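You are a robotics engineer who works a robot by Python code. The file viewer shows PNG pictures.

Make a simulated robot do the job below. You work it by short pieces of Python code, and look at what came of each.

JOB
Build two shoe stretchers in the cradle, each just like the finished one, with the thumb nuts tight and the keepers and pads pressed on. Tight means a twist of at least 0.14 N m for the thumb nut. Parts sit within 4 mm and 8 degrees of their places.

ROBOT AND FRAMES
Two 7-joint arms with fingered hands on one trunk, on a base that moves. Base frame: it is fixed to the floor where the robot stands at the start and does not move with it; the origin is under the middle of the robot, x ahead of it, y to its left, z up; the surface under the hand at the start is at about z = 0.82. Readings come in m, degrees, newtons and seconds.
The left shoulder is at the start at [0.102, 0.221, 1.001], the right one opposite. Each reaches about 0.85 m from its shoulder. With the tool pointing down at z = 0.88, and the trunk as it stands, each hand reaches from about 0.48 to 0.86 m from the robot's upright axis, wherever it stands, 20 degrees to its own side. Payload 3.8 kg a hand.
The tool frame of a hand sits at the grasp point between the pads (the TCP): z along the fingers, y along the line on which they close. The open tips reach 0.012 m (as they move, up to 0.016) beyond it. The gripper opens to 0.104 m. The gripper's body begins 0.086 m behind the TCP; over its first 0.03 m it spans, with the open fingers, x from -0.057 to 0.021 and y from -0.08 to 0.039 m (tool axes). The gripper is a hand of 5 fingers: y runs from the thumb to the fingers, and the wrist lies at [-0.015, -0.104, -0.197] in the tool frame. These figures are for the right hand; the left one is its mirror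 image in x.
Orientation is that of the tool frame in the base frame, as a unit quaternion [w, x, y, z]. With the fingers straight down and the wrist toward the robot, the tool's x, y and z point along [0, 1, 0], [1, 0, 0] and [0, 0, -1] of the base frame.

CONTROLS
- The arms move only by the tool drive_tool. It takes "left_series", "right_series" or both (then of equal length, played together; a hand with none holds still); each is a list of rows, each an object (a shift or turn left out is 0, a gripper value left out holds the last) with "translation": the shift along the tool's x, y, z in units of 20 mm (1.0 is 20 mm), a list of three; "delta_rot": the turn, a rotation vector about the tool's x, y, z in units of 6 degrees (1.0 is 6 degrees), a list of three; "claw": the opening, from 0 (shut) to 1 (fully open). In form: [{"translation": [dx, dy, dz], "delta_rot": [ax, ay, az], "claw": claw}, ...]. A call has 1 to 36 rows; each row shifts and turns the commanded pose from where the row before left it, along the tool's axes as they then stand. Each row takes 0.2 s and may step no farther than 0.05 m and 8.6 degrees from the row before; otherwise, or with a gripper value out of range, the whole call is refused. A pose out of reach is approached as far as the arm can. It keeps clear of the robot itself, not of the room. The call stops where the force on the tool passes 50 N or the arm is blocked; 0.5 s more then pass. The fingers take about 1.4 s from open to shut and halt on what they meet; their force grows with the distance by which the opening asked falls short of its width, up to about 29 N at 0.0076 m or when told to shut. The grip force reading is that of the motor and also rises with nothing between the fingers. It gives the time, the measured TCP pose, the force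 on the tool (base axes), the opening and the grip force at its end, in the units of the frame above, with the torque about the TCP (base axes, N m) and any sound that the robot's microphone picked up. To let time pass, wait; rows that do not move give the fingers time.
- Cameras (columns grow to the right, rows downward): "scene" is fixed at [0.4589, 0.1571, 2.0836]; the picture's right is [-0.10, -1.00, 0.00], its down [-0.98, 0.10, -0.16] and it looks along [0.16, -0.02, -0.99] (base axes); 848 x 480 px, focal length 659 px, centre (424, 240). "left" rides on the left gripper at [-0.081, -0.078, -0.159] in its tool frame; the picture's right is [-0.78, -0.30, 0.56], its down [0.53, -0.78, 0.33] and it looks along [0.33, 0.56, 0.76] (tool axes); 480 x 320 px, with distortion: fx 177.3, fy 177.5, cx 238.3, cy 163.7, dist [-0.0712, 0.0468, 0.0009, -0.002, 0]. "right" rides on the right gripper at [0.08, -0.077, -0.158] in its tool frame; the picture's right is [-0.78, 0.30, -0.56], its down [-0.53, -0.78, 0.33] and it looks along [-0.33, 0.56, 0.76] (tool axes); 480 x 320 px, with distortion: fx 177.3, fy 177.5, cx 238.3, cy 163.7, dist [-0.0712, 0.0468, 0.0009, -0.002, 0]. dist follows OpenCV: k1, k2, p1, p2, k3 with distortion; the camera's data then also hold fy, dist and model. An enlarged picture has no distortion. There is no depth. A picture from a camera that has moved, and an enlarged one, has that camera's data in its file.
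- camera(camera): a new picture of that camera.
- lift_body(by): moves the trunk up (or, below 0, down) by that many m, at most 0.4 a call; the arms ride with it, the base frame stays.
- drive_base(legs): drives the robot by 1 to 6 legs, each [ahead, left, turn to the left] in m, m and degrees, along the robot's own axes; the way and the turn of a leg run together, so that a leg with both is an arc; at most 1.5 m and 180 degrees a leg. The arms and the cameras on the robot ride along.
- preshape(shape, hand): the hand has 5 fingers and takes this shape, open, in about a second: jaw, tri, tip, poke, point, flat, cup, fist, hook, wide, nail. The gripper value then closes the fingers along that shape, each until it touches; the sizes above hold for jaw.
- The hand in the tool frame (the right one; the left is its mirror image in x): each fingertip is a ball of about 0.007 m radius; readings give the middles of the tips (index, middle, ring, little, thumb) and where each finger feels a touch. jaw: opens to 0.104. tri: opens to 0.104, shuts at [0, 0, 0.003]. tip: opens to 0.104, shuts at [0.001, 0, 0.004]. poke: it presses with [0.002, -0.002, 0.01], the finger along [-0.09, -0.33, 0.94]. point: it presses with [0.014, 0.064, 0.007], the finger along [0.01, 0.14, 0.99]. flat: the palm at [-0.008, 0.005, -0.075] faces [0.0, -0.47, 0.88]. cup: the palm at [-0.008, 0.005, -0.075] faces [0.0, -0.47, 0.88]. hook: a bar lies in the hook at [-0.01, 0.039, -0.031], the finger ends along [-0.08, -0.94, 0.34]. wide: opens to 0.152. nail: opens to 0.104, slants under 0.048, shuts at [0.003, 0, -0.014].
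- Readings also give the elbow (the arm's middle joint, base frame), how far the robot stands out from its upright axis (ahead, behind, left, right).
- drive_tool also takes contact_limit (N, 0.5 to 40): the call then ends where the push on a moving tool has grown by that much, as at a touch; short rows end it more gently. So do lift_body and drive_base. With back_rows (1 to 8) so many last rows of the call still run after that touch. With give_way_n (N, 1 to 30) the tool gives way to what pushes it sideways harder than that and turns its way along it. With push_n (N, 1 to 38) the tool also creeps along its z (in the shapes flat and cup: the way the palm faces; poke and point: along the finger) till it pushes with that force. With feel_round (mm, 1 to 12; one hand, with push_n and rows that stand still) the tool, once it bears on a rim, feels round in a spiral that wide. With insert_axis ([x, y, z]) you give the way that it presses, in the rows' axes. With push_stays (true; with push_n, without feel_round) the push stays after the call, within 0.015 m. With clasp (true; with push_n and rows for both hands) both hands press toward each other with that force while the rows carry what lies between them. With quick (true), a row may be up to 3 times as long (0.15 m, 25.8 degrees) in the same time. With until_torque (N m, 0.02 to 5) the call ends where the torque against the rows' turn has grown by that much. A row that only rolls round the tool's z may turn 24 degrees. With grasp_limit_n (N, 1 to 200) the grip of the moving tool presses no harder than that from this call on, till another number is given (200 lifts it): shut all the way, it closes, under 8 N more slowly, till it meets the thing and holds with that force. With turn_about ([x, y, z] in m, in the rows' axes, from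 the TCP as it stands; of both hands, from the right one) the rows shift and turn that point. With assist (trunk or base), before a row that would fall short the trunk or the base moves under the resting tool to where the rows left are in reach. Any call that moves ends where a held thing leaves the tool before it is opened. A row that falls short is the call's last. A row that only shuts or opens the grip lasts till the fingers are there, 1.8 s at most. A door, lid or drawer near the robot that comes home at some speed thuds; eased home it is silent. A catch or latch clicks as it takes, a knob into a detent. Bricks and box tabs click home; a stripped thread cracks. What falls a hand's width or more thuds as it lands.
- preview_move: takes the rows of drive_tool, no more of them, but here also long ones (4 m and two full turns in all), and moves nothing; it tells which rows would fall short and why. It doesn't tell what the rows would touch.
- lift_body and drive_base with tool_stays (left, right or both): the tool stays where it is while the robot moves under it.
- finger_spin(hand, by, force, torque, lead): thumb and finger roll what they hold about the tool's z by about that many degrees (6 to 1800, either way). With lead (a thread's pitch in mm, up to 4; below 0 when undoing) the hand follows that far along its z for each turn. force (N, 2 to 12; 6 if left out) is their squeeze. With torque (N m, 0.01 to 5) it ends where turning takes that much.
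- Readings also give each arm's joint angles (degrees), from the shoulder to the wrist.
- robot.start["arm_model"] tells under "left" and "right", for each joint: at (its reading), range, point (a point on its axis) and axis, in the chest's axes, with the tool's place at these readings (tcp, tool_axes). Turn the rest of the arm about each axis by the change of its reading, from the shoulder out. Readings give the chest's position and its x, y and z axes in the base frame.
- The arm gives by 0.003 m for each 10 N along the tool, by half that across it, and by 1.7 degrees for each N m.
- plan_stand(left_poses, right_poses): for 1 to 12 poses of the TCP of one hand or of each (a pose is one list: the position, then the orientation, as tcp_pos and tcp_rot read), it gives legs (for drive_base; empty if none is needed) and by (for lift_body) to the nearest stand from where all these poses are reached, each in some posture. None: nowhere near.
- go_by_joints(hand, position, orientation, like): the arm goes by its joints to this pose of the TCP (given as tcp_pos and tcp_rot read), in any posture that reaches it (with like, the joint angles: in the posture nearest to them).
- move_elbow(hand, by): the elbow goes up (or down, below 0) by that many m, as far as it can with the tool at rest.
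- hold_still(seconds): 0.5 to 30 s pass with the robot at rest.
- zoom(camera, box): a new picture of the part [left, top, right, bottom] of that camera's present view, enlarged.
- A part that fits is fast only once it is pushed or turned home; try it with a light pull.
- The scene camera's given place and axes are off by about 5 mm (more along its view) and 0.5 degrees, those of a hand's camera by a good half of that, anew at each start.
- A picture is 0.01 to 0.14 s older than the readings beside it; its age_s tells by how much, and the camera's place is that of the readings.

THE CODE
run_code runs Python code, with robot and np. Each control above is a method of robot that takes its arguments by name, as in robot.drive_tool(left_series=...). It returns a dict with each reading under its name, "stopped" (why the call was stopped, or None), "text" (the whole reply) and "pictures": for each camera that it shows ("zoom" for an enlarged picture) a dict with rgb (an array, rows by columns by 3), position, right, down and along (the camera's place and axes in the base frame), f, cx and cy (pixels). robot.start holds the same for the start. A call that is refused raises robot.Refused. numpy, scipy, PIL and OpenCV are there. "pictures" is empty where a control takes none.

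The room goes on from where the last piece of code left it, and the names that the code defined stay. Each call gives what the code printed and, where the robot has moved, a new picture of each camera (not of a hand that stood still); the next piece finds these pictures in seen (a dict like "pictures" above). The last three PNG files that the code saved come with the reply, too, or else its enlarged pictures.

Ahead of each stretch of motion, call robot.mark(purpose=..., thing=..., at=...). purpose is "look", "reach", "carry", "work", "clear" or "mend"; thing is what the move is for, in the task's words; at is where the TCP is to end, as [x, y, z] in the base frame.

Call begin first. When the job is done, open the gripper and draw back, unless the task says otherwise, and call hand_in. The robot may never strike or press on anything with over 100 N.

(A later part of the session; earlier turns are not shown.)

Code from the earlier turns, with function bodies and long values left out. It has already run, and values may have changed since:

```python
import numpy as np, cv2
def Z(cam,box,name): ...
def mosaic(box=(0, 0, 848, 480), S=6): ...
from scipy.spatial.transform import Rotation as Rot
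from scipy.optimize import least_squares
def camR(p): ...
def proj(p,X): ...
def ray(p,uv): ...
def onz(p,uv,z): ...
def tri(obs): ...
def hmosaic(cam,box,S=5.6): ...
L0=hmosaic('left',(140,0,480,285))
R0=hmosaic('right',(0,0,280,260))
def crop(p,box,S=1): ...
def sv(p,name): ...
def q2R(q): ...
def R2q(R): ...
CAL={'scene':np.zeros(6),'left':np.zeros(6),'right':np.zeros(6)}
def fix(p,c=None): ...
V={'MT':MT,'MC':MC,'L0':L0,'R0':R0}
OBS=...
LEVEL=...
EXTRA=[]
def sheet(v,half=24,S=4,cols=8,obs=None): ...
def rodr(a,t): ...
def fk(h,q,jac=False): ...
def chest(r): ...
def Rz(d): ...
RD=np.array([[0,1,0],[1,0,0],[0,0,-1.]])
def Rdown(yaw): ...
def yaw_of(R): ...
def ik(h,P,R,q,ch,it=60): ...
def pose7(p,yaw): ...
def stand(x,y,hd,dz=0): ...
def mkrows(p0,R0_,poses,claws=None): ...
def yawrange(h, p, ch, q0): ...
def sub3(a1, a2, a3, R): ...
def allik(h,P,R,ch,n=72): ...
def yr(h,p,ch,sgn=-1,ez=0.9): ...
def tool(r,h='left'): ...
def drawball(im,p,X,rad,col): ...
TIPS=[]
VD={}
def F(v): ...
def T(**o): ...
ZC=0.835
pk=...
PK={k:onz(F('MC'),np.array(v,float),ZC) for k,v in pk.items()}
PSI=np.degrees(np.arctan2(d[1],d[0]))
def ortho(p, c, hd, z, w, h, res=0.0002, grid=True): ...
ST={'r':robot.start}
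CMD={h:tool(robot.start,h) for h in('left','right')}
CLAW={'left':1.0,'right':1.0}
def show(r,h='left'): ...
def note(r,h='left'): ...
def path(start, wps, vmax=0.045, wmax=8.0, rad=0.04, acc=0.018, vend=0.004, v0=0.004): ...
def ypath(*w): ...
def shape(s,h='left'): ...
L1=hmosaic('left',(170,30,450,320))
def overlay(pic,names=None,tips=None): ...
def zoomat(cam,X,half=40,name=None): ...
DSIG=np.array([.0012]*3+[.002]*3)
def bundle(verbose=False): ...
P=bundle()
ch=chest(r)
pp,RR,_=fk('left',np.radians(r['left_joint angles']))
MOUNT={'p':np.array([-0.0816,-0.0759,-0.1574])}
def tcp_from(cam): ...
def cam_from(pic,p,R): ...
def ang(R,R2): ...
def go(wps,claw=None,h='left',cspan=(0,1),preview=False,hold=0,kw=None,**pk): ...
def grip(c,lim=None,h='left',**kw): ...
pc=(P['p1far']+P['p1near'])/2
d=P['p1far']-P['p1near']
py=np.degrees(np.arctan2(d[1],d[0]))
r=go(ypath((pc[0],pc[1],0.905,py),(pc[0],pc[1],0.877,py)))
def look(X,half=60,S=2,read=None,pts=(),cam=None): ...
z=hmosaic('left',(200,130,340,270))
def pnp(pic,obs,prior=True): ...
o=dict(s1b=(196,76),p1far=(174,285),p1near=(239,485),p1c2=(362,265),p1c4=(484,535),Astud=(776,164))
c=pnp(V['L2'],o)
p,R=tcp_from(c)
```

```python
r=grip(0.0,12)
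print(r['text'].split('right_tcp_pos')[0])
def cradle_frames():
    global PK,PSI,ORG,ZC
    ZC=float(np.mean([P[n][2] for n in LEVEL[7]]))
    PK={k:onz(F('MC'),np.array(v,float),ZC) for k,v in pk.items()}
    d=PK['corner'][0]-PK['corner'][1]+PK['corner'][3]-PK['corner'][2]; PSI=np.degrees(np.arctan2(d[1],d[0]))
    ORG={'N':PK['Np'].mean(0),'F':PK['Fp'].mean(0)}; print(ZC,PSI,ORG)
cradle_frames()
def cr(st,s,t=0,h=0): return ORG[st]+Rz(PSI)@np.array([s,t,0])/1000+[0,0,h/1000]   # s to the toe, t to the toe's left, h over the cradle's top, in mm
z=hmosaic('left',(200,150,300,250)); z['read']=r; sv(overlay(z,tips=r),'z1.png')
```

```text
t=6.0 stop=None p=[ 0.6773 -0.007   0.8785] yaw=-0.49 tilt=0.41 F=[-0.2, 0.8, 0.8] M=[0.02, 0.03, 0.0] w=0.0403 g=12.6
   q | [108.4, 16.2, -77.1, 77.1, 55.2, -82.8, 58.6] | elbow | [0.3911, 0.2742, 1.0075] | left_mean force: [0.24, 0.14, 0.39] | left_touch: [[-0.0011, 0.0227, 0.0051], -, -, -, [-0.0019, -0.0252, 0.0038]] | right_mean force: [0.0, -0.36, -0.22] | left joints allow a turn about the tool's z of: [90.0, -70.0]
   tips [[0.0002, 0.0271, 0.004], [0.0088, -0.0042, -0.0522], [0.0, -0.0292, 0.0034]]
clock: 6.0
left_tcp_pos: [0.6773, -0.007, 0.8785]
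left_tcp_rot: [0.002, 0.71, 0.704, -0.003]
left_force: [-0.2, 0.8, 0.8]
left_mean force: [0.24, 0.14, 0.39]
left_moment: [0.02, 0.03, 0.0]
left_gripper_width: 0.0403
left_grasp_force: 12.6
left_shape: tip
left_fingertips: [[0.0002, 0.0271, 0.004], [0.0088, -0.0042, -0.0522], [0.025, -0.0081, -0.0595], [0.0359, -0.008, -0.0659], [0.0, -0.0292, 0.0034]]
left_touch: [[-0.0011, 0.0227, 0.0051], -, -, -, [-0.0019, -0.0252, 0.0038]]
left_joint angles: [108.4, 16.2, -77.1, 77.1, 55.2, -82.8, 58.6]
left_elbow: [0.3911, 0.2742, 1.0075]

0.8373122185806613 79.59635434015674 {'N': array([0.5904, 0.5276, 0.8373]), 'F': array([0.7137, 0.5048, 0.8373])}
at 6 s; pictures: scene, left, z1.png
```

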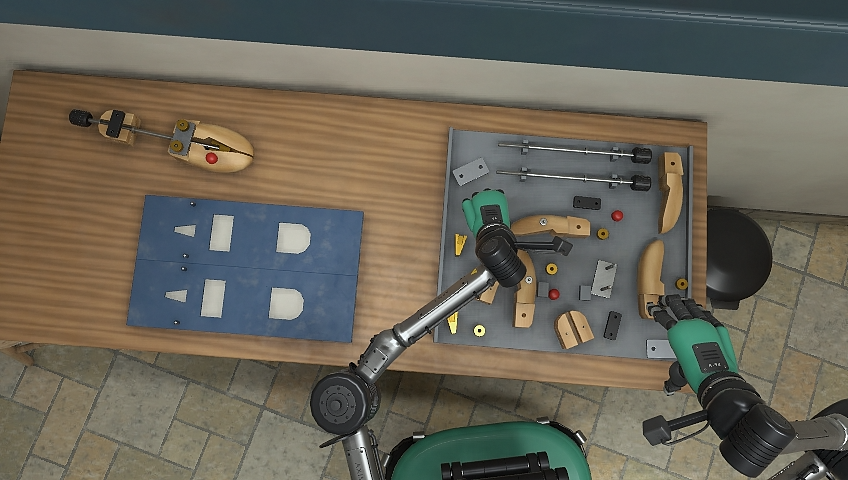

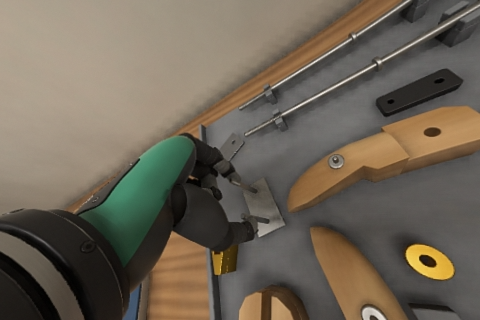

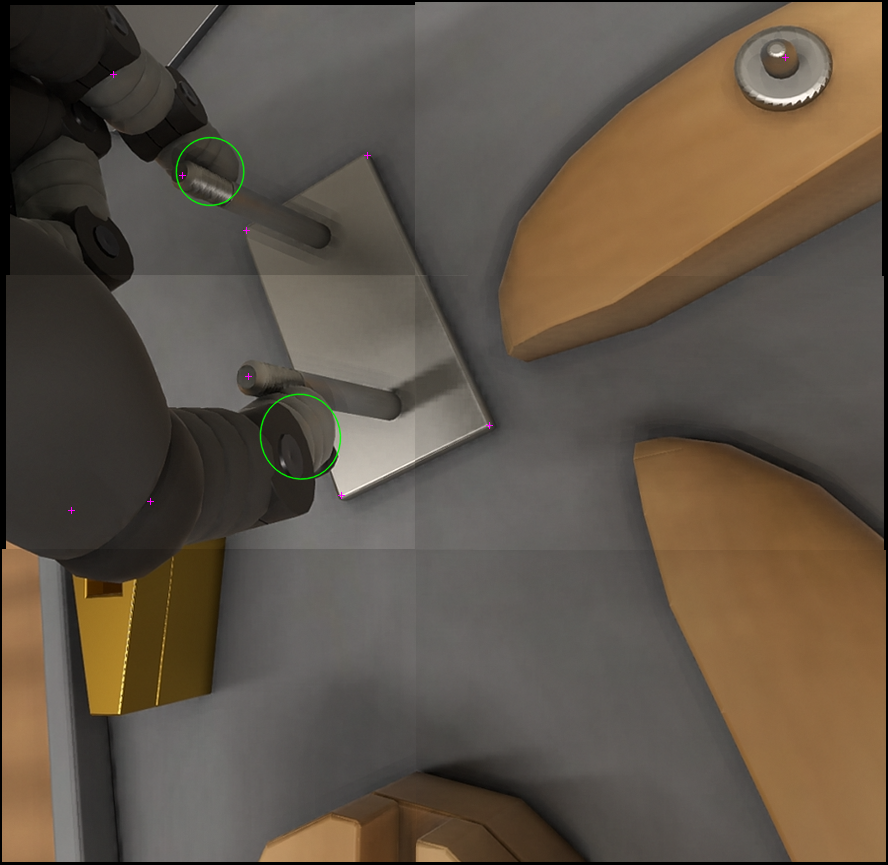

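```python
YC=PSI-90
t=cr('N',0,0,50.5+10); p=CMD['left'][0]
w=ypath((p[0],p[1],0.935,py),(t[0],t[1]-.01,0.935,YC),(*t,YC))
go(w,preview=True)
robot.mark(purpose='carry',thing='stud plate of the first stretcher',at=[float(v) for v in cr('N',0,0,48)])
r=go(w)
def view(name,box=(170,30,450,320)):
    z=hmosaic('left',box); z['read']=ST['r']; z['cmd']=CMD['left']; V[name]=z; return z
z=view('L3'); sv(overlay(z,tips=r),'z1.png')
```

```text
17 rows: every row is in reach
t=7.8 stop=stopped in row 7 (left hand): the held thing left the tool; the commanded pose is now the measured one p=[0.6594 0.1036 0.9371] yaw=-2.11 tilt=0.11 F=[-0.5, -0.4, 0.0] M=[-0.01, 0.04, 0.01] w=0.0106 g=0.1
   q | [110.8, 34.9, -70.6, 90.2, 62.6, -86.5, 49.4] | elbow | [0.3604, 0.3623, 1.0185] | left joints allow a turn about the tool's z of: [110.0, -100.0] | stopped in row 7 (left hand): the held thing left the tool; the commanded pose is now the measured one
   rows 17 err mm [  68.9896 -423.9535   39.2878] deg [-0.0881 -0.0734  8.2968]
at 8 s; pictures: scene, left, z1.png
```

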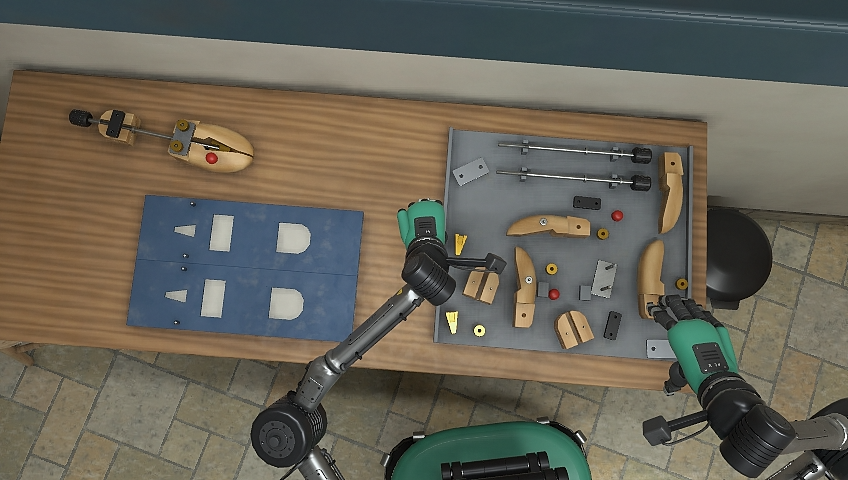

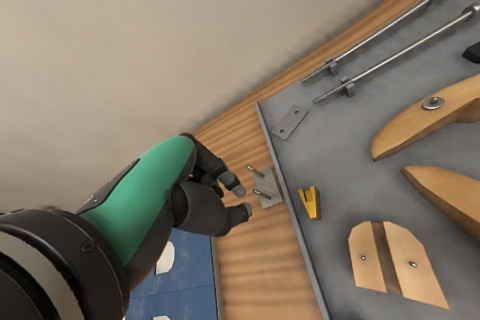

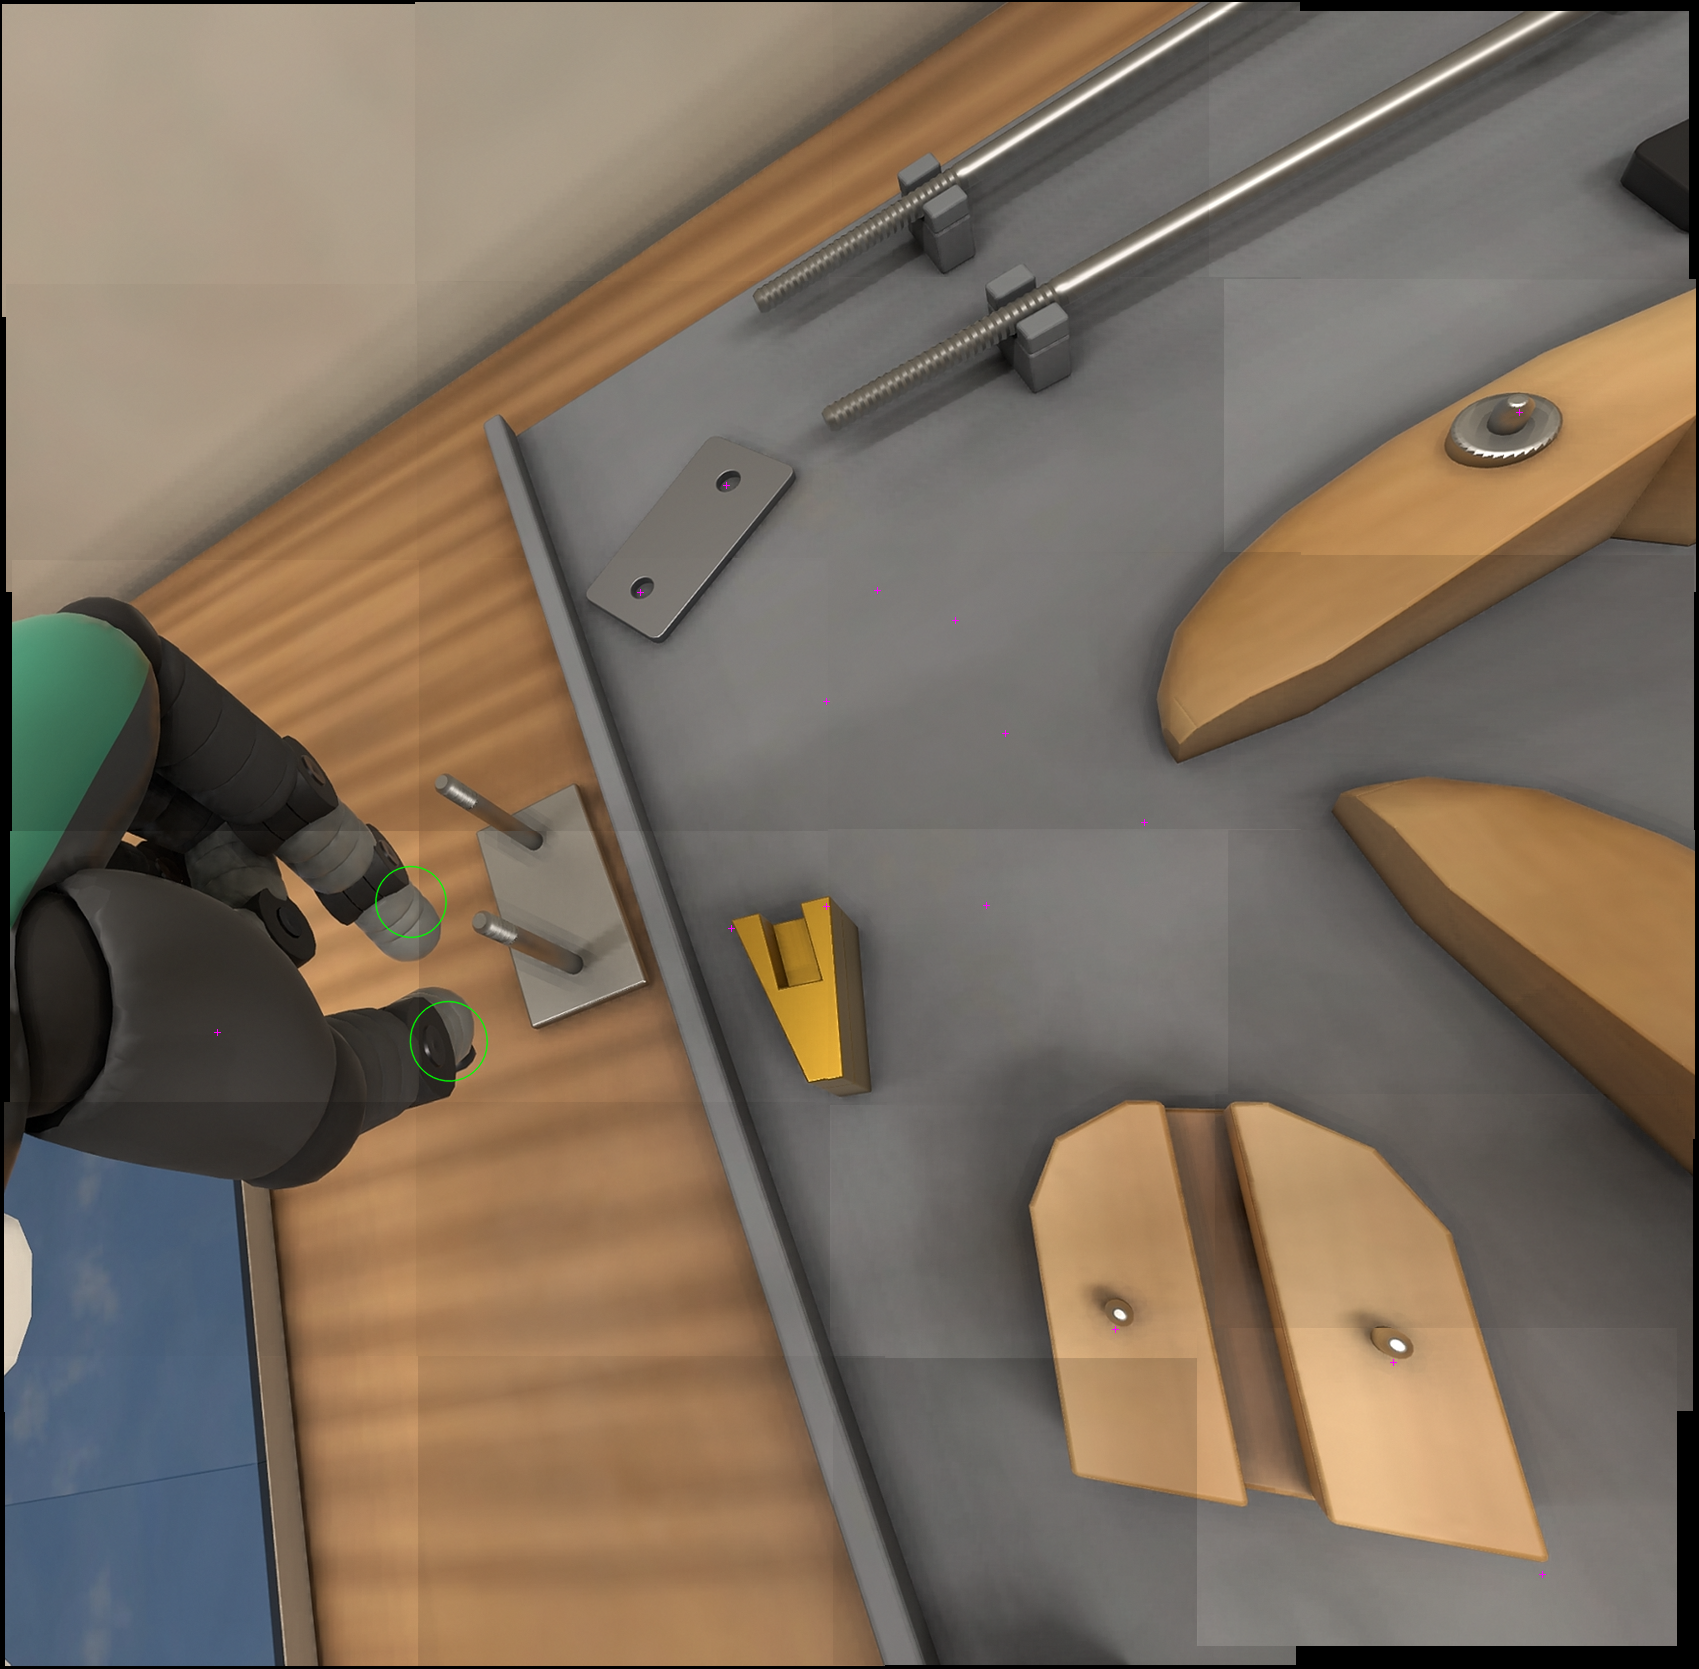

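```python
o=dict(s1a=(642,588),s1b=(728,481),Astud=(1518,402),w1a=(733,921),w1b=(829,897),h1a=(1119,1313),h1b=(1398,1345),h1c2=(1546,1559))
c=pnp(V['L3'],o)
for n,uv in o.items(): OBS[n]['L3']=uv
print([onz(c,uv,P['p1far'][2]-.003) for uv in((441,781),(480,920))],[onz(c,uv,P['p1c1'][2]-.003) for uv in((576,785),(645,981),(533,1025))])
R1=hmosaic('right',(60,20,200,200)); R1['read']=ST['r']; V['R1']=R1
sv(overlay(R1,tips=ST['r']),'z1.png')
print(ST['r']['left_fingertips'])
z=hmosaic('left',(220,160,290,250)); sv(crop(z,(0,0,z['rgb'].shape[1],z['rgb'].shape[0]),2),'z2.png')
```

```text
pnp res [-0.2, -0.1, -0.6, 0.1, 0.6, -0.3, 1.1, -0.8, -0.1, 0.2, -0.1, 2.6, -0.8, 1.1, 0.1, -2.4] d [-0.7117  2.6142 -0.5775] [ 0.1703 -0.0078  0.0489]
  vision tcp [0.6588 0.1076 0.9361] yaw -2.18 minus cmd [-0.624   3.9913 -0.9587] [-0.2977 -0.2076 -0.0732] minus reading [-0.624   3.9913 -0.9587]
[array([0.7255, 0.1043, 0.8837]), array([0.6846, 0.11  , 0.8837])] [array([0.7346, 0.0846, 0.8264]), array([0.6705, 0.0943, 0.8264]), array([0.6759, 0.1298, 0.8264])]
[[-0.0014, 0.0138, 0.0045], [0.0087, -0.004, -0.0476], [0.0247, -0.0083, -0.056], [0.0357, -0.0078, -0.0625], [0.0001, -0.0155, 0.0032]]
at 8 s; pictures: z1.png, z2.png
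```

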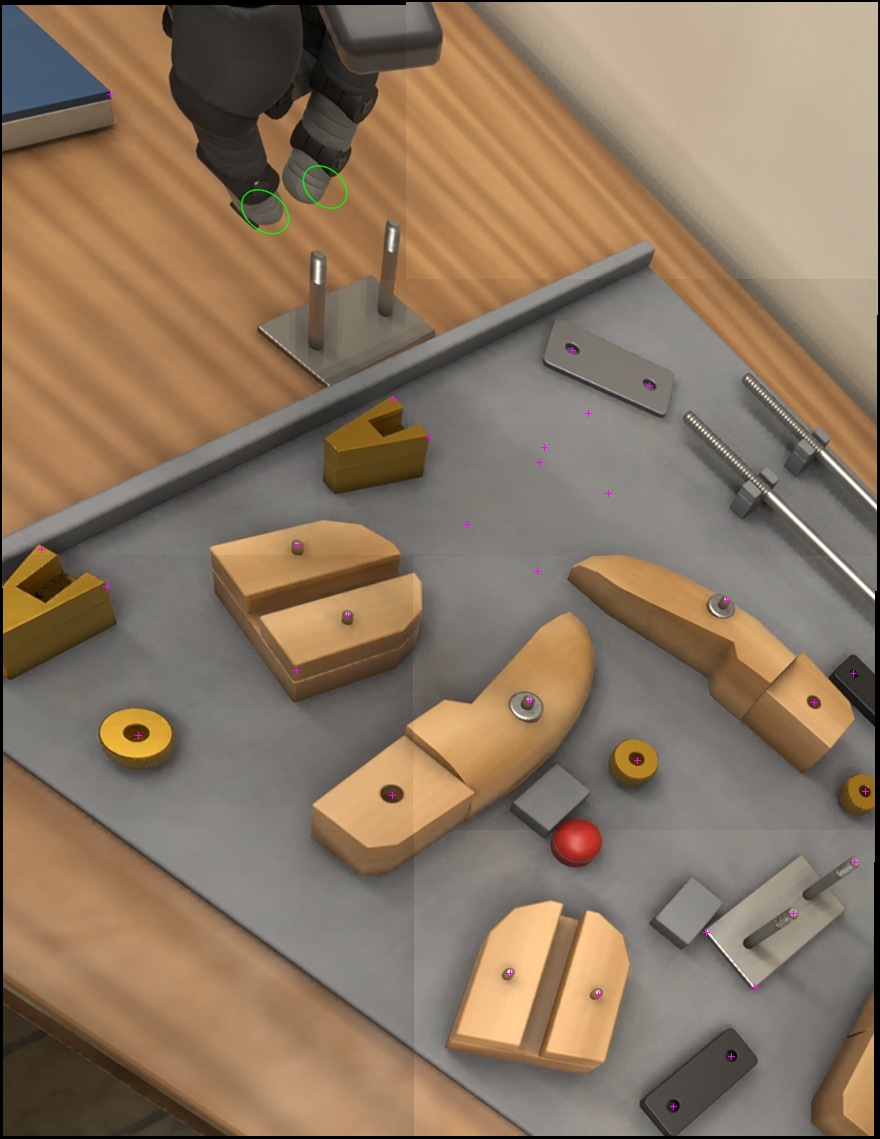

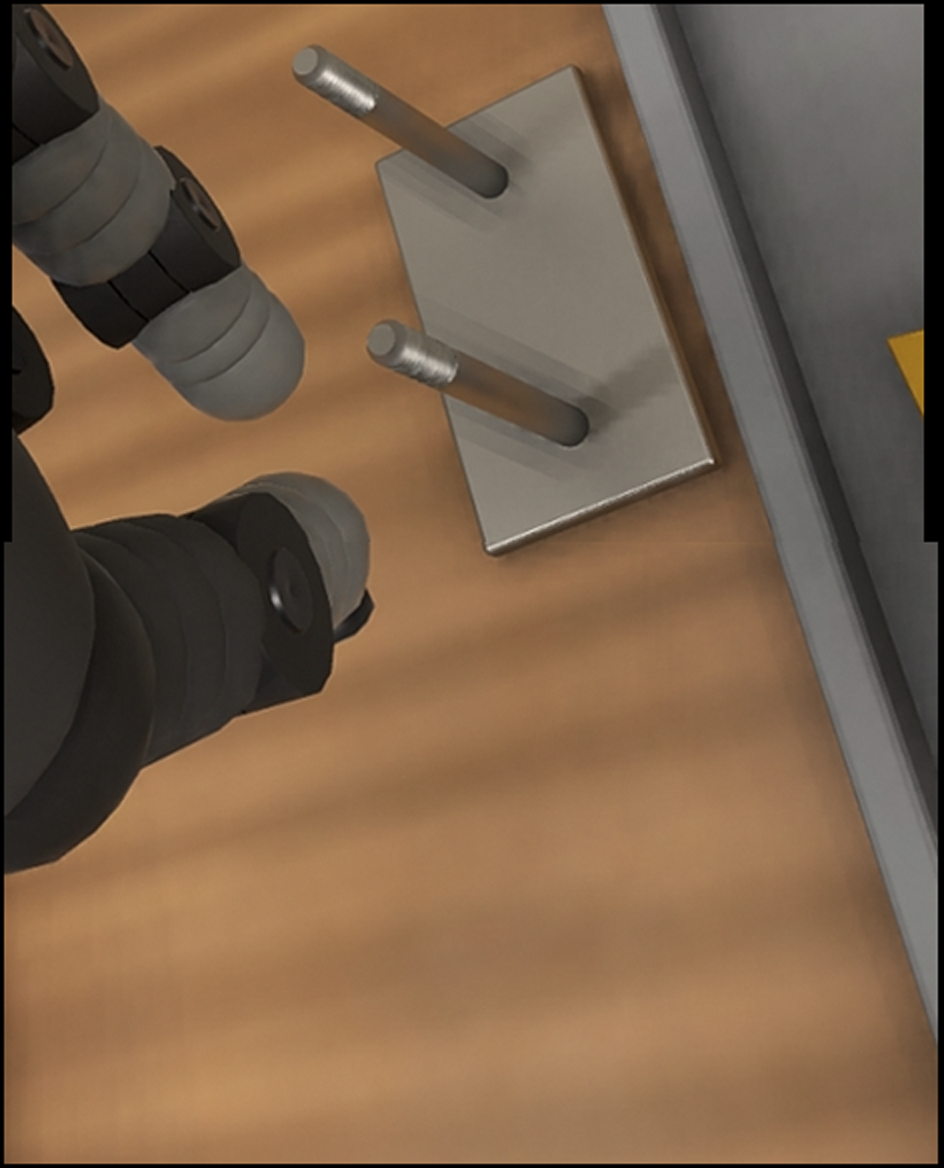

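```python
r=robot.preview_move(left_series=[{'translation':[0,0,0]}]); print(r['text'])
for n,uv in dict(s1a=(572,348),s1b=(650,384),h1a=(297,544),h1b=(347,614),Bhole=(392,793),n1=(136,733),n2=(636,759),Ahole=(814,702),cFR=(110,93),h2a=(510,971),h2b=(598,992),k2a=(731,1055),k2b=(673,1106)).items(): pass
CMD['left']=tcp_from(c)
def wedge_pose(a,b,tipc):
    rear=(a+b)/2; d=tipc-rear; return rear,np.degrees(np.arctan2(d[1],d[0])),np.linalg.norm(d),np.linalg.norm(a-b)
print(wedge_pose(P['w2a'],P['w2b'],(P['w2c']+P['w2d'])/2))
rear,hd,Lw,_=wedge_pose(P['w2a'],P['w2b'],(P['w2c']+P['w2d'])/2)
gw=rear+Rz(hd)@[0.014,0,0]; wy=(hd-90)%360
w=ypath((0.62,0.17,0.95,25),(gw[0],gw[1]+.01,0.93,wy),(gw[0],gw[1],0.885,wy))
go(w,preview=True); print(gw,wy)
def track(poses,ch=None,q=None):
    for i,(p,R) in enumerate(poses):
        Q,E,m=allik('left',p,R,ch or chest(ST['r'])); k=(Q[:,5]<0)&(E[:,2]>.9)
        print(i,p,round(yaw_of(R)),'best margin',(round(m[k].max()),np.round(np.degrees(Q[k][m[k].argmax()])),E[k][m[k].argmax()]) if k.any() else None)
track(path(CMD['left'],w)[::3])
```

```text
every row is in reach
left fingertips at the last pose, as now bent (base frame): [[0.668, 0.105, 0.932], [0.655, 0.116, 0.984], [0.652, 0.132, 0.993], [0.652, 0.143, 0.999], [0.648, 0.107, 0.934]]
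(array([0.5159, 0.0849, 0.8574]), np.float64(179.3890819219975), np.float64(0.03828998880760799), np.float64(0.021717993032381946))
15 rows: every row is in reach
[0.5019 0.0851 0.8574] 89.3890819219975
0 [0.6556 0.1126 0.9373] 0 best margin (39, array([131.,  38., -97.,  91.,  77., -74.,  56.]), array([0.3345, 0.3736, 1.0903]))
1 [0.6263 0.1589 0.9475] 21 best margin (30, array([ 140.,   41., -104.,   98.,   78.,  -84.,   76.]), array([0.3122, 0.3878, 1.1156]))
2 [0.5855 0.1481 0.9442] 44 best margin (20, array([ 150.,   33., -116.,  101.,   87.,  -92.,  104.]), array([0.3069, 0.3527, 1.1621]))
3 [0.5428 0.121  0.9369] 67 best margin (13, array([ 157.,   21., -123.,   99.,  104.,  -98.,  128.]), array([0.3051, 0.2968, 1.1973]))
4 [0.5031 0.0941 0.9222] 89 best margin (11, array([ 157.,   12., -125.,   95.,  119., -104.,  150.]), array([0.3104, 0.2545, 1.2041]))
at 8 s; pictures: scene
```

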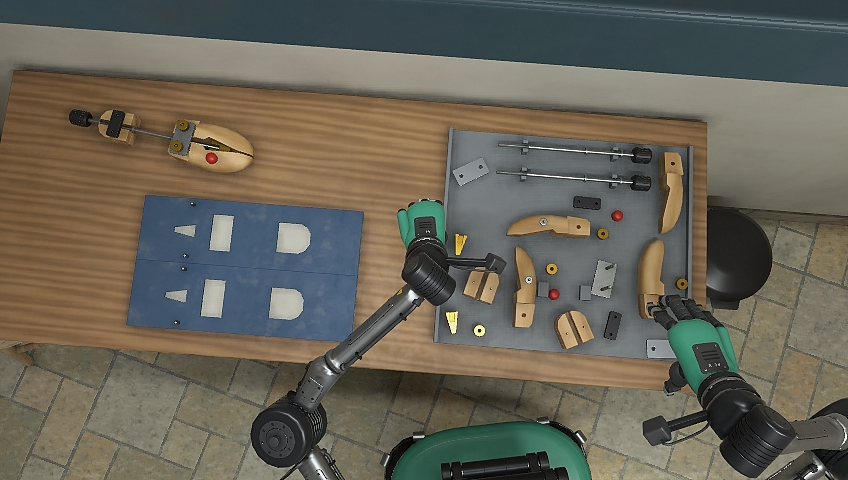

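```python
w=ypath((gw[0]+.005,gw[1],0.935,wy),(gw[0],gw[1],0.885,wy))
go(w,preview=True)
robot.mark(purpose='reach',thing='wedge of the first stretcher',at=[float(gw[0]),float(gw[1]),0.853])
CLAW['left']=0.1
r=go(w,claw=0.32)
z=view('L4'); sv(overlay(z,tips=r),'z1.png')
```

```text
15 rows: every row is in reach
t=11.5 stop=None p=[0.502  0.0838 0.8842] yaw=89.20 tilt=0.34 F=[-0.1, -0.1, 0.1] M=[0.0, 0.0, -0.02] w=0.0318 g=0.1
   q | [147.2, 13.0, -119.1, 96.1, 112.3, -105.2, 156.8] | elbow | [0.3402, 0.2617, 1.1723] | left joints allow a turn about the tool's z of: [320.0, -40.0]
   rows 15 err mm [ 0.1183 -1.2683 -0.8   ] deg [-0.0018 -0.3438 -0.1912]
at 12 s; pictures: scene, left, z1.png
```

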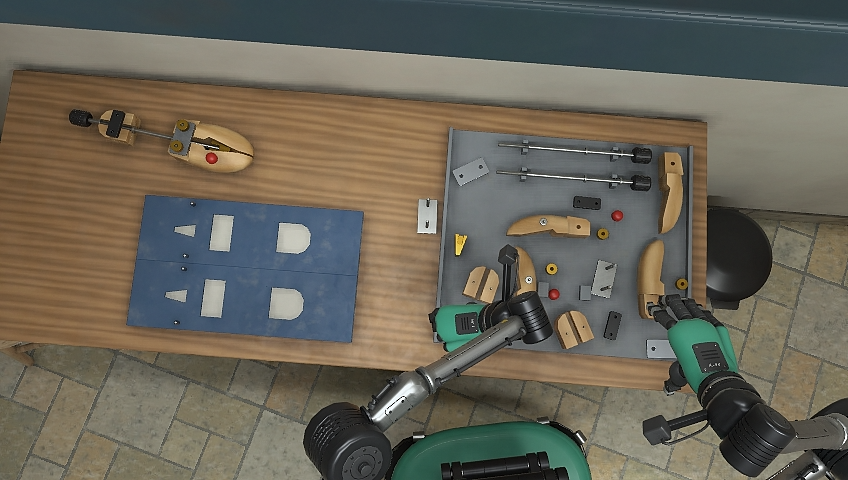

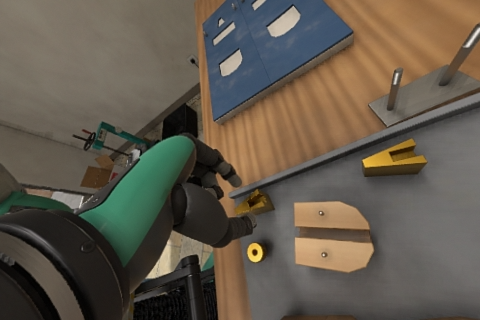

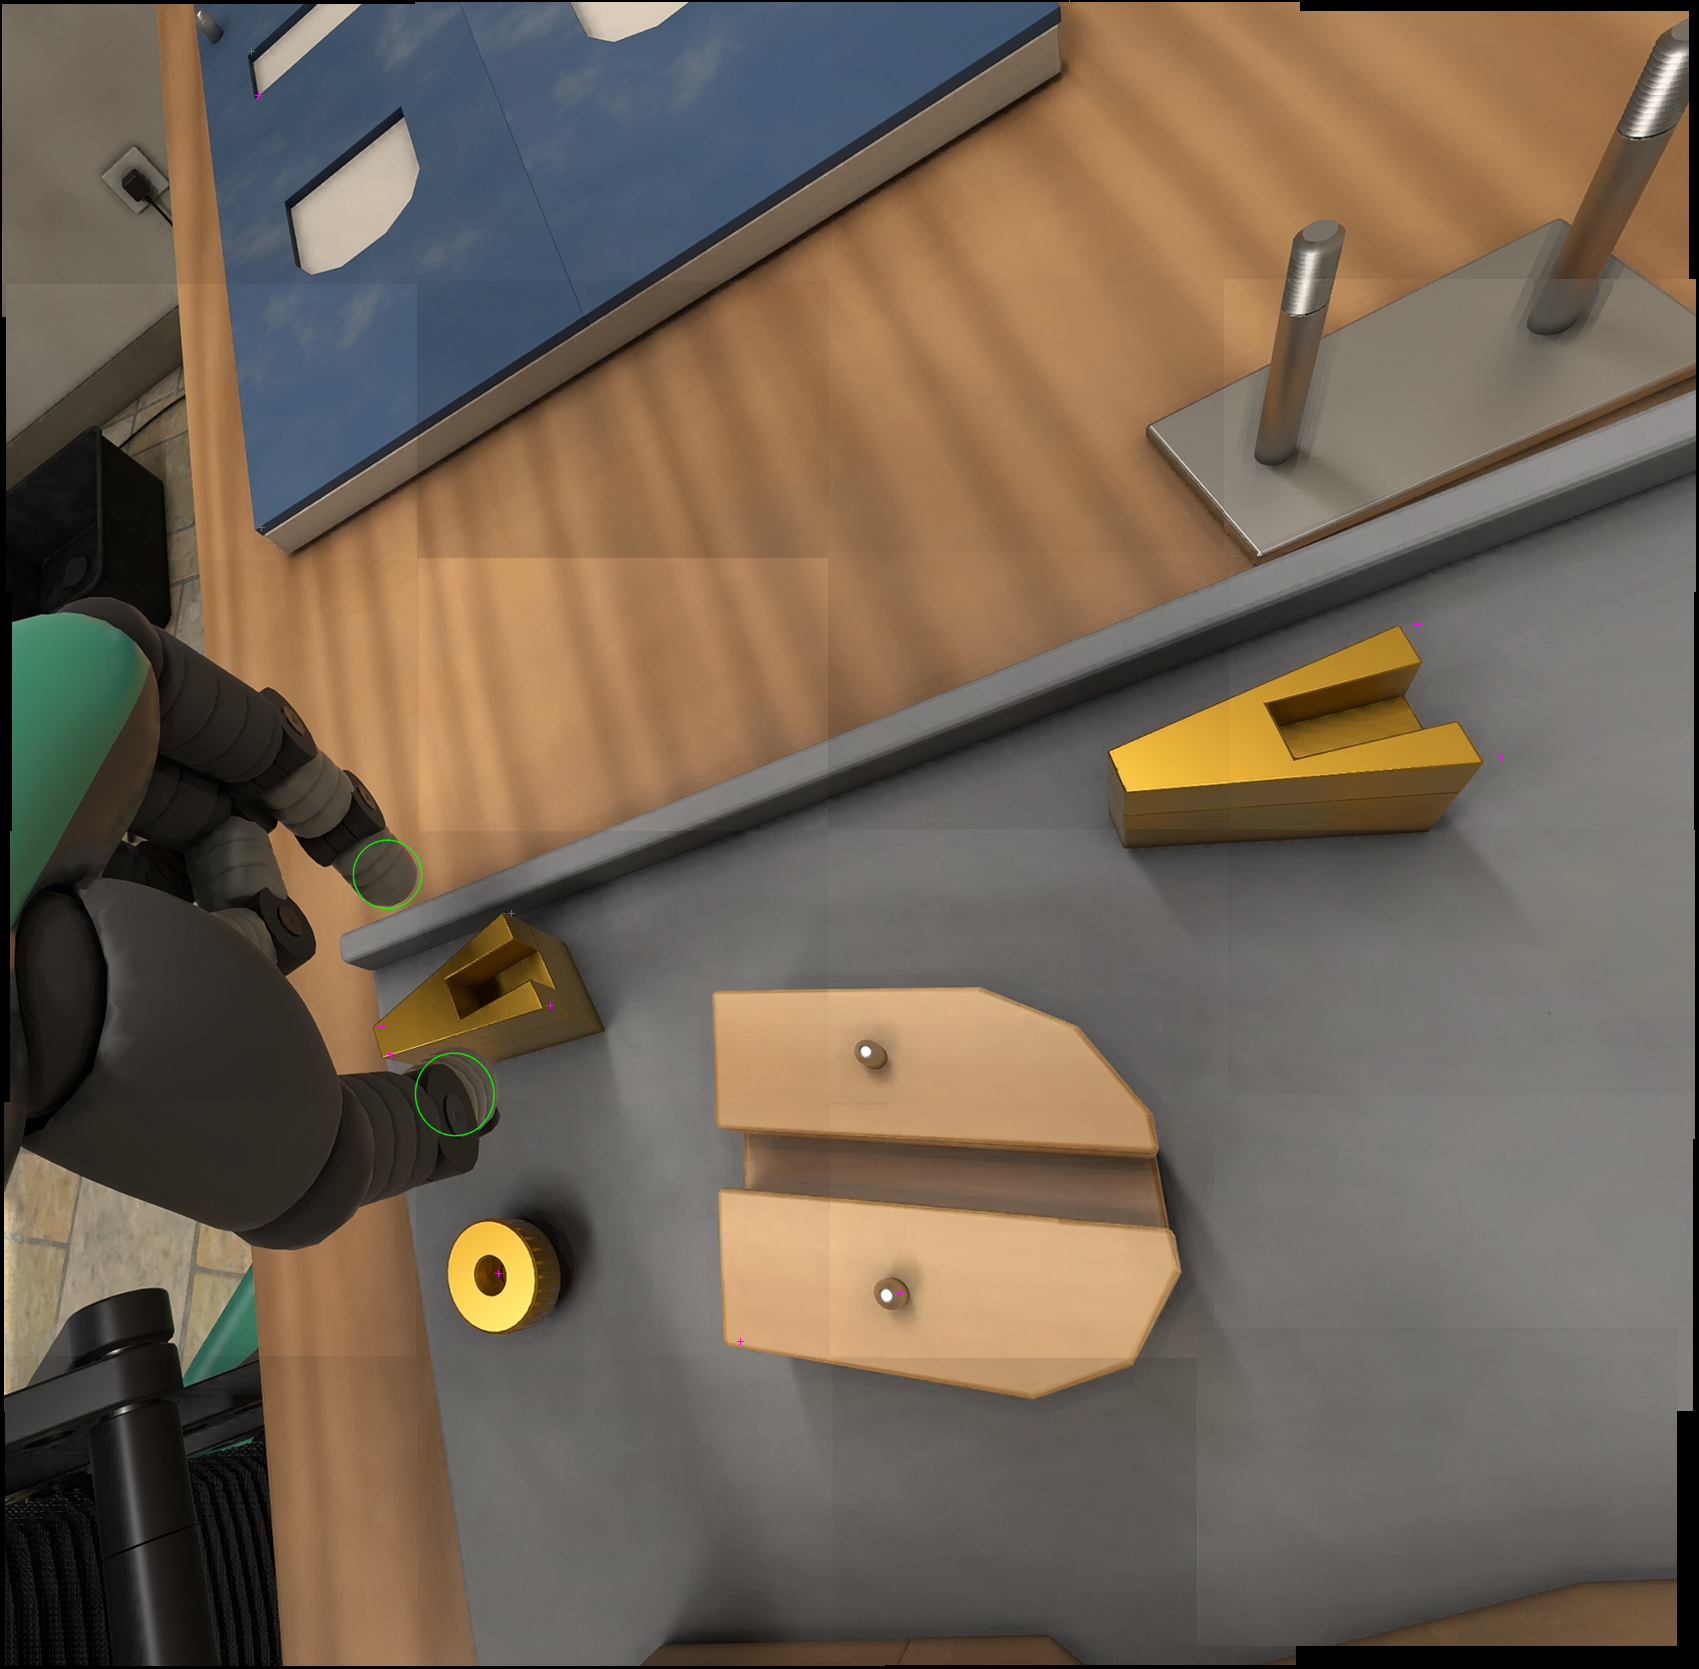

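```python
o=dict(h1a=(866,1051),h1b=(886,1295),n1=(490,1275),w1a=(1399,627),w1b=(1482,761),w2a=(503,914),w2b=(542,1007),w2c=(373,1028),w2d=(384,1056),cNR=(256,529),pkN3=(249,54),pkN4=(255,97))
c=pnp(V['L4'],o)
for n,uv in o.items(): OBS[n]['L4']=uv
for n,uv in dict(s1a=(572,348),s1b=(650,384),h1a=(297,544),h1b=(347,614),Bhole=(392,793),n1=(136,733),n2=(636,759),Ahole=(814,702),cFR=(110,93),h2a=(510,971),h2b=(598,992),k2a=(731,1055),k2b=(673,1106)).items(): OBS[n]['R1']=uv
OBS['q1near']=dict(L4=(1320,233),L3=(480,920),R1=(319,254)); OBS['q1far']=dict(L3=(441,781),R1=(394,222))
OBS['q1c3']=dict(L4=(1150,427),L3=(533,1025),R1=(259,327)); OBS['q1c4']=dict(L4=(1259,552),L3=(645,981))
LEVEL+= [['q1near','q1far'],['q1c3','q1c4']]
OBS.pop('h1c2')
p,R=tool(V['L4']['read']); TIPS.append(('L4',p+R@[0,0.0232,0.004],(385,874)))
V['L3']['stale']=True
NOM={'left':np.array([-0.081,-0.078,-0.159]),'right':np.array([0.08,-0.077,-0.158])}
NOMR={h:Rot.from_matrix([camR(V[v])@tool(V[v]['read'],h)[1] for v in V if V[v]['cam']==h]).mean().as_matrix() for h in NOM}
for v in V:
    if V[v]['cam']!='scene':
        h=V[v]['cam'];p,R=tool(V[v]['read'],h); print(v,(R.T@(V[v]['position']-p)-NOM[h])*1000,ang(camR(V[v])@R,NOMR[h]))
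TT=[]
for v,Xw,uv in TIPS:
    h=V[v]['cam'];p,R=tool(V[v]['read'],h); TT.append((v,R.T@(Xw-p),uv))
def mount(h,c): return NOM[h]+NOMR[h].T@c[:3], Rot.from_rotvec(c[3:]).as_matrix().T@NOMR[h]
def bundle(verbose=False):
    names=list(OBS); X0=[P[n] if n in P else tri([(F(v),uv) for v,uv in OBS[n].items()])[0] for n in names]
    cams=['scene','left','right']; hv=[v for v in V if V[v]['cam']!='scene' and any(v in o for o in OBS.values())]
    byv={v:[(i,OBS[n][v]) for i,n in enumerate(names) if v in OBS[n]] for v in V}
    byv={v:(np.array([i for i,_ in l]),np.array([u for _,u in l],float)) for v,l in byv.items() if l}
    RD_={v:tool(V[v]['read'],V[v]['cam']) for v in hv}
    def tipres(C):
        out=[]
        for v,t,uv in TT:
            h=V[v]['cam'];m,Rm=mount(h,C[h]);Y=Rm@(t-m); out.append(V[v]['f']*Y[:2]/Y[2]+[V[v]['cx'],V[v]['cy']]-uv)
        return np.array(out)
    def res(x):
        C={c:x[6*i:6*i+6] for i,c in enumerate(cams)}; D=x[18:18+6*len(hv)].reshape(-1,6); X=x[18+6*len(hv):].reshape(-1,3); r=[]
        Fv={v:fix(V[v],C[V[v]['cam']]+(D[hv.index(v)] if v in hv else 0)) for v in byv}
        for v,(ii,uv) in byv.items(): r.append(((proj(Fv[v],X[ii])-uv)/1.0).ravel())
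        r.append(tipres(C).ravel()/4)
        r+= [C['scene']/np.array([.004,.004,.015,.006,.006,.006]),C['left']/np.array([.003,.003,.008,.004,.004,.004]),C['right']/np.array([.003,.003,.008,.004,.004,.004])]
        r.append((D/DSIG).ravel())
        M={h:mount(h,C[h]) for h in NOM}
        for v in hv:
            if not V[v].get('stale'):
                p,R=RD_[v]; r.append((Fv[v]['position']-p-R@M[V[v]['cam']][0])/0.0012)
        Pp=dict(zip(names,X))
        for g in LEVEL:
            z=np.array([Pp[n][2] for n in g]); r.append((z-z.mean())/0.0002)
        for f in EXTRA: r.append(np.atleast_1d(f(Pp)))
        return np.concatenate(r)
    x0=np.concatenate([CAL[c] for c in cams]+[VD.get(v,np.zeros(6)) for v in hv]+[np.ravel(X0)])
    s=least_squares(res,x0,loss='soft_l1',f_scale=1.5,x_scale=0.001,max_nfev=25)
    for i,c in enumerate(cams): CAL[c]=s.x[6*i:6*i+6]
    D=s.x[18:18+6*len(hv)].reshape(-1,6)
    Pn=dict(zip(names,s.x[18+6*len(hv):].reshape(-1,3)))
    sd=np.sqrt(np.diag(np.linalg.inv(s.jac.T@s.jac)))
    for i,c in enumerate(cams): print(c,CAL[c][:3]*1000,np.degrees(CAL[c][3:]),'sd',sd[6*i:6*i+3]*1000)
    MOUNT['p'],MOUNT['R']=mount('left',CAL['left']); print('mount',MOUNT['p']*1000)
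    for v,d in zip(hv,D):
        VD[v]=d; s_=''
        if V[v]['cam']=='left':
            p,R=tcp_from(F(v)); s_=(np.round((p-RD_[v][0])*1000,1),np.round(ang(R,RD_[v][1]),2),np.round((p-V[v]['cmd'][0])*1000,1) if 'cmd' in V[v] else '')
        print(v,np.round(d[:3]*1000,1),np.round(np.degrees(d[3:]),2),'vision-reading, -cmd',*s_)
    print('tips',np.round(tipres(CAL),1).tolist())
    for n in names:
        e={v:np.round(proj(F(v),Pn[n])-uv,1).tolist() for v,uv in OBS[n].items()}
        if verbose or max(abs(np.array(list(e.values()))).ravel())>2.5: print(n,Pn[n],e if max(abs(np.array(list(e.values()))).ravel())>2.5 else '')
    return Pn
P=bundle()
p,R=tcp_from(F('L2')); print('studs in tool at L2',R.T@(P['p1far']-p)*1000,R.T@(P['p1near']-p)*1000)
print(P['q1near'],P['q1far'],P['q1c3'],P['p1c3'],P['w2a'])
```

```text
pnp res [-0.9, -1.9, -0.2, -1.3, -0.1, -0.2, 2.4, 1.0, 0.2, 0.5, 0.2, 1.0, -0.4, 0.6, 0.9, -0.2, -1.0, -0.4, 0.5, 0.1, -1.3, -0.0, -0.6, 0.8] d [ 1.5867 -0.482  -0.6294] [0.0094 0.0258 0.0065]
  vision tcp [0.5034 0.0848 0.8838] yaw 89.26 minus cmd [ 1.5141 -0.3155 -1.1903] [ 0.0558 -0.4593 -0.1246] minus reading [ 1.3958  0.9528 -0.3903]
L0 [-0.3439 -1.3    -2.3308] [ 0.0019 -0.1036 -0.008 ]
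R0 [ 0.2 -0.4  1.4] [ 0.0036  0.1377 -0.0128]
L1 [ 0.0932 -2.5453  0.78  ] [ 0.0555  0.1239 -0.1483]
L2 [ 1.1019 -1.3541  0.5712] [ 0.0155  0.0872 -0.1027]
L3 [ 2.9971 -1.4656  0.0935] [-0.0825 -0.1196  0.1726]
R1 [ 4.9758 -2.1253 -1.0291] [-0.0036 -0.1377  0.0128]
L4 [ 0.43   -0.7865 -0.6228] [0.0095 0.0121 0.0863]
scene [ 3.1239 -1.4696  3.6501] [-0.2281  0.6579  0.5025] sd [2.8447 2.7111 2.9032]
left [ 0.4475 -1.9779  2.0898] [ 0.0544 -0.0926 -0.1026] sd [0.4725 0.4428 0.8604]
right [ 2.7232 -0.0928 -9.1792] [-0.0449  0.3321  0.0655] sd [0.66   0.6681 1.0254]
mount [ -81.7081  -75.4339 -157.8196]
L0 [ 0.5 -0.   1.2] [-0.06 -0.   -0.03] vision-reading, -cmd [-1.1 -0.5  0.9] [-0.08  0.09  0.02] 
R0 [ 0.8 -0.8  0. ] [-0.02  0.09  0.02] vision-reading, -cmd
L1 [-0.1 -1.   0.2] [-0.01  0.02 -0.06] vision-reading, -cmd [-1.7  0.1 -0.4] [ 0.15  0.03 -0.  ] 
L2 [ 0.3 -0.7  0.1] [-0.   -0.04  0.04] vision-reading, -cmd [-0.7  0.9 -0.4] [ 0.18 -0.01 -0.05] 
L3 [-0.7  1.5 -0.4] [ 0.07 -0.01  0.03] vision-reading, -cmd [-2.2  3.7 -0.1] [-0.21 -0.1  -0.02] [-2.2  3.7 -0.1]
R1 [1.4 0.5 1.1] [ 0.03 -0.02 -0.02] vision-reading, -cmd
L4 [ 0.5 -0.8  0.2] [-0.01  0.03 -0.03] vision-reading, -cmd [ 0.4 -0.3  0.4] [ 0.01 -0.08  0.09] [ 0.5 -1.6 -0.4]
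tips [[0.3, -2.1], [0.5, -0.1], [-1.6, 1.4], [-4.8, -2.6], [-0.5, -0.5], [0.5, 0.2], [1.9, 2.1], [-1.4, -0.1], [3.8, 1.6], [-1.0, 0.1]]
studs in tool at L2 [ -0.9711  21.2892 -10.8012] [ -1.07   -20.185  -10.7269]
[0.686  0.1112 0.8802] [0.7281 0.1053 0.8802] [0.6763 0.1305 0.824 ] [0.6446 0.0107 0.8313] [0.5156 0.0951 0.8594]
at 12 s; pictures: none, as the robot has not moved
```

```python
cradle_frames(); YC=PSI-90
CMD['left']=tcp_from(F('L4'))
rear,hd,Lw,_=wedge_pose(P['w2a'],P['w2b'],(P['w2c']+P['w2d'])/2)
gw=rear+Rz(hd)@[0.016,0,0]; wy=(hd-90)%360; print(gw,wy,onz(F('MT'),(93,1250),0.84))
r=go(ypath((gw[0],gw[1],gw[2]+.015,wy),(gw[0],gw[1],gw[2]-.005,wy)))
r=grip(0.0,9)
def snap(box=(205,150,305,245),S=1):
    x0,y0,x1,y1=box; cx_,cy_=(x0+x1)/2,(y0+y1)/2
    zs=hmosaic('left',box); zs['read']=ST['r']; zs['cmd']=CMD['left']; return zs
z=snap(); V['L5']=z; sv(overlay(z,tips=r),'z1.png')
```

```text
0.839482732740996 79.50435261146676 {'N': array([0.5904, 0.5249, 0.8395]), 'F': array([0.7131, 0.5021, 0.8395])}
[0.4995 0.0844 0.8594] 89.45052417436958 [0.5016 0.1091 0.84  ]
t=12.5 stop=None p=[0.4994 0.0851 0.8551] yaw=89.20 tilt=0.16 F=[0.6, 0.2, -0.4] M=[-0.02, -0.02, 0.04] w=0.0318 g=0.1
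   q | [144.9, 12.3, -121.1, 97.5, 111.3, -102.1, 158.6] | elbow | [0.3436, 0.2562, 1.1599] | left joints allow a turn about the tool's z of: [320.0, -40.0]
   rows 3 err mm [-0.1325  0.6691  0.7422] deg [ 0.1151  0.114  -0.2527]
t=14.2 stop=None p=[0.4994 0.0853 0.8552] yaw=89.20 tilt=0.16 F=[0.9, -0.3, 0.3] M=[0.03, -0.02, 0.01] w=0.0103 g=9.3
   q | [144.9, 12.3, -121.1, 97.5, 111.3, -102.1, 158.6] | elbow | [0.3437, 0.2592, 1.1604] | left_mean force: [0.05, 0.17, 0.08] | left_touch: [[-0.0005, 0.0082, 0.0046], -, -, -, [-0.0009, -0.0096, 0.0037]] | right_mean force: [0.13, 0.08, -0.07] | left joints allow a turn about the tool's z of: [320.0, -40.0]
   tips [[-0.0016, 0.0132, 0.0047], [0.0092, -0.0033, -0.0525], [0.0, -0.0137, 0.0035]]
at 14 s; pictures: scene, left, z1.png
```

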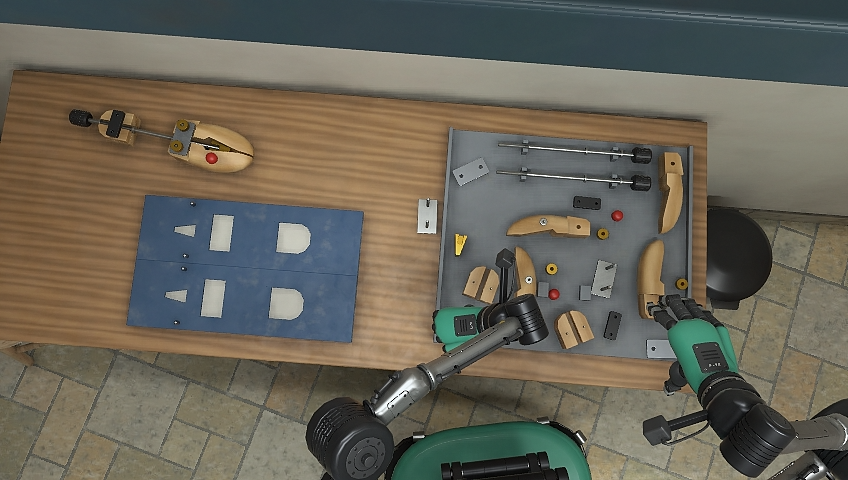

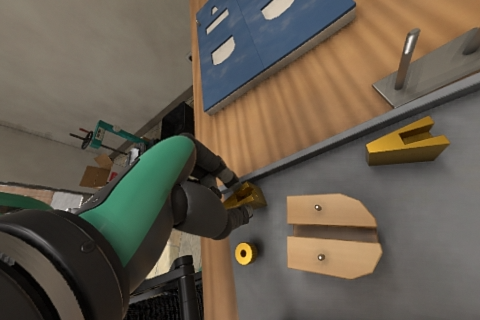

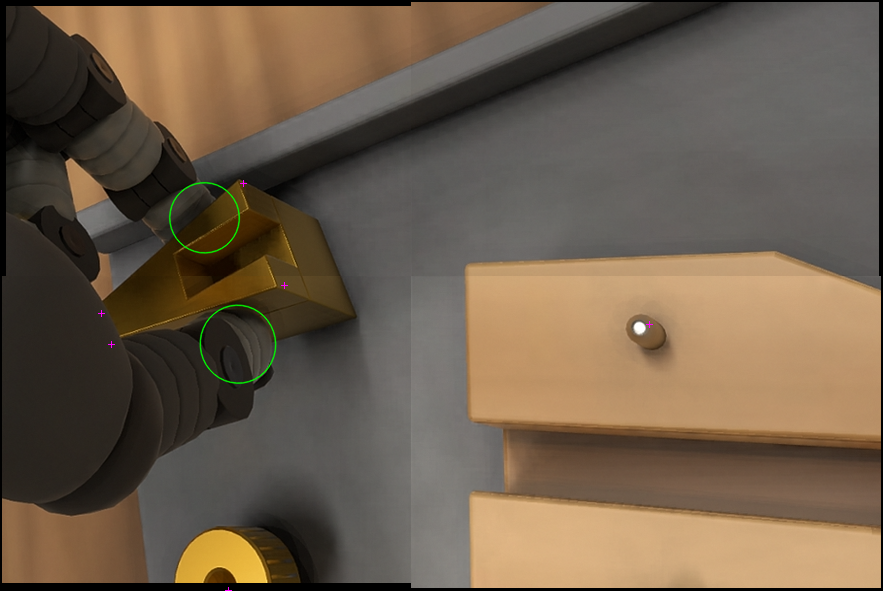

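```python
p=CMD['left'][0]; t=cr('N',52.1+16,0,26+9)
w=ypath((p[0],p[1],p[2]+.034,wy),(t[0]-.008,t[1]-.04,p[2]+.034,YC),(*t,YC))
go(w,preview=True,rad=0.025)
robot.mark(purpose='carry',thing='wedge of the first stretcher',at=[float(v) for v in cr('N',68,0,23)])
r=go(w,rad=0.025)
def cradle_lines():
    return [PK[k] for k in PK if k!='post']
def lines(im,cam,polys,col=(255,0,255),closed=True):
    for X in polys:
        X=np.array(X); 
        if ((X-cam['position'])@camR(cam)[2]).min()<0.02: continue
        uv=proj(cam,X); cv2.polylines(im,[np.round((uv-.5)*16).astype(np.int32)],closed,col,1,cv2.LINE_AA,4)
    return im
z=view('L6',(170,30,450,320)); sv(lines(z['rgb'].copy(),fix(z),cradle_lines()),'z1.png')
z=snap(); V['L6s']=z; sv(z,'z2.png')
```

```text
17 rows: every row is in reach
t=18.1 stop=None p=[0.6026 0.5928 0.8738] yaw=-10.39 tilt=0.23 F=[-0.1, 0.4, -0.8] M=[0.01, 0.02, -0.02] w=0.0101 g=8.9
   q | [133.4, 73.7, -112.0, 56.0, 113.8, -63.5, -32.8] | elbow | [0.2063, 0.4923, 1.0381] | left_touch: [[-0.0011, 0.0079, 0.0038], -, -, -, [-0.0011, -0.008, 0.0025]] | left joints allow a turn about the tool's z of: [20.0, -130.0]
   rows 17 err mm [-0.2254  0.9145 -0.6827] deg [-0.1466  0.1763  0.1068]
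at 18 s; pictures: scene, left, z1.png, z2.png
```

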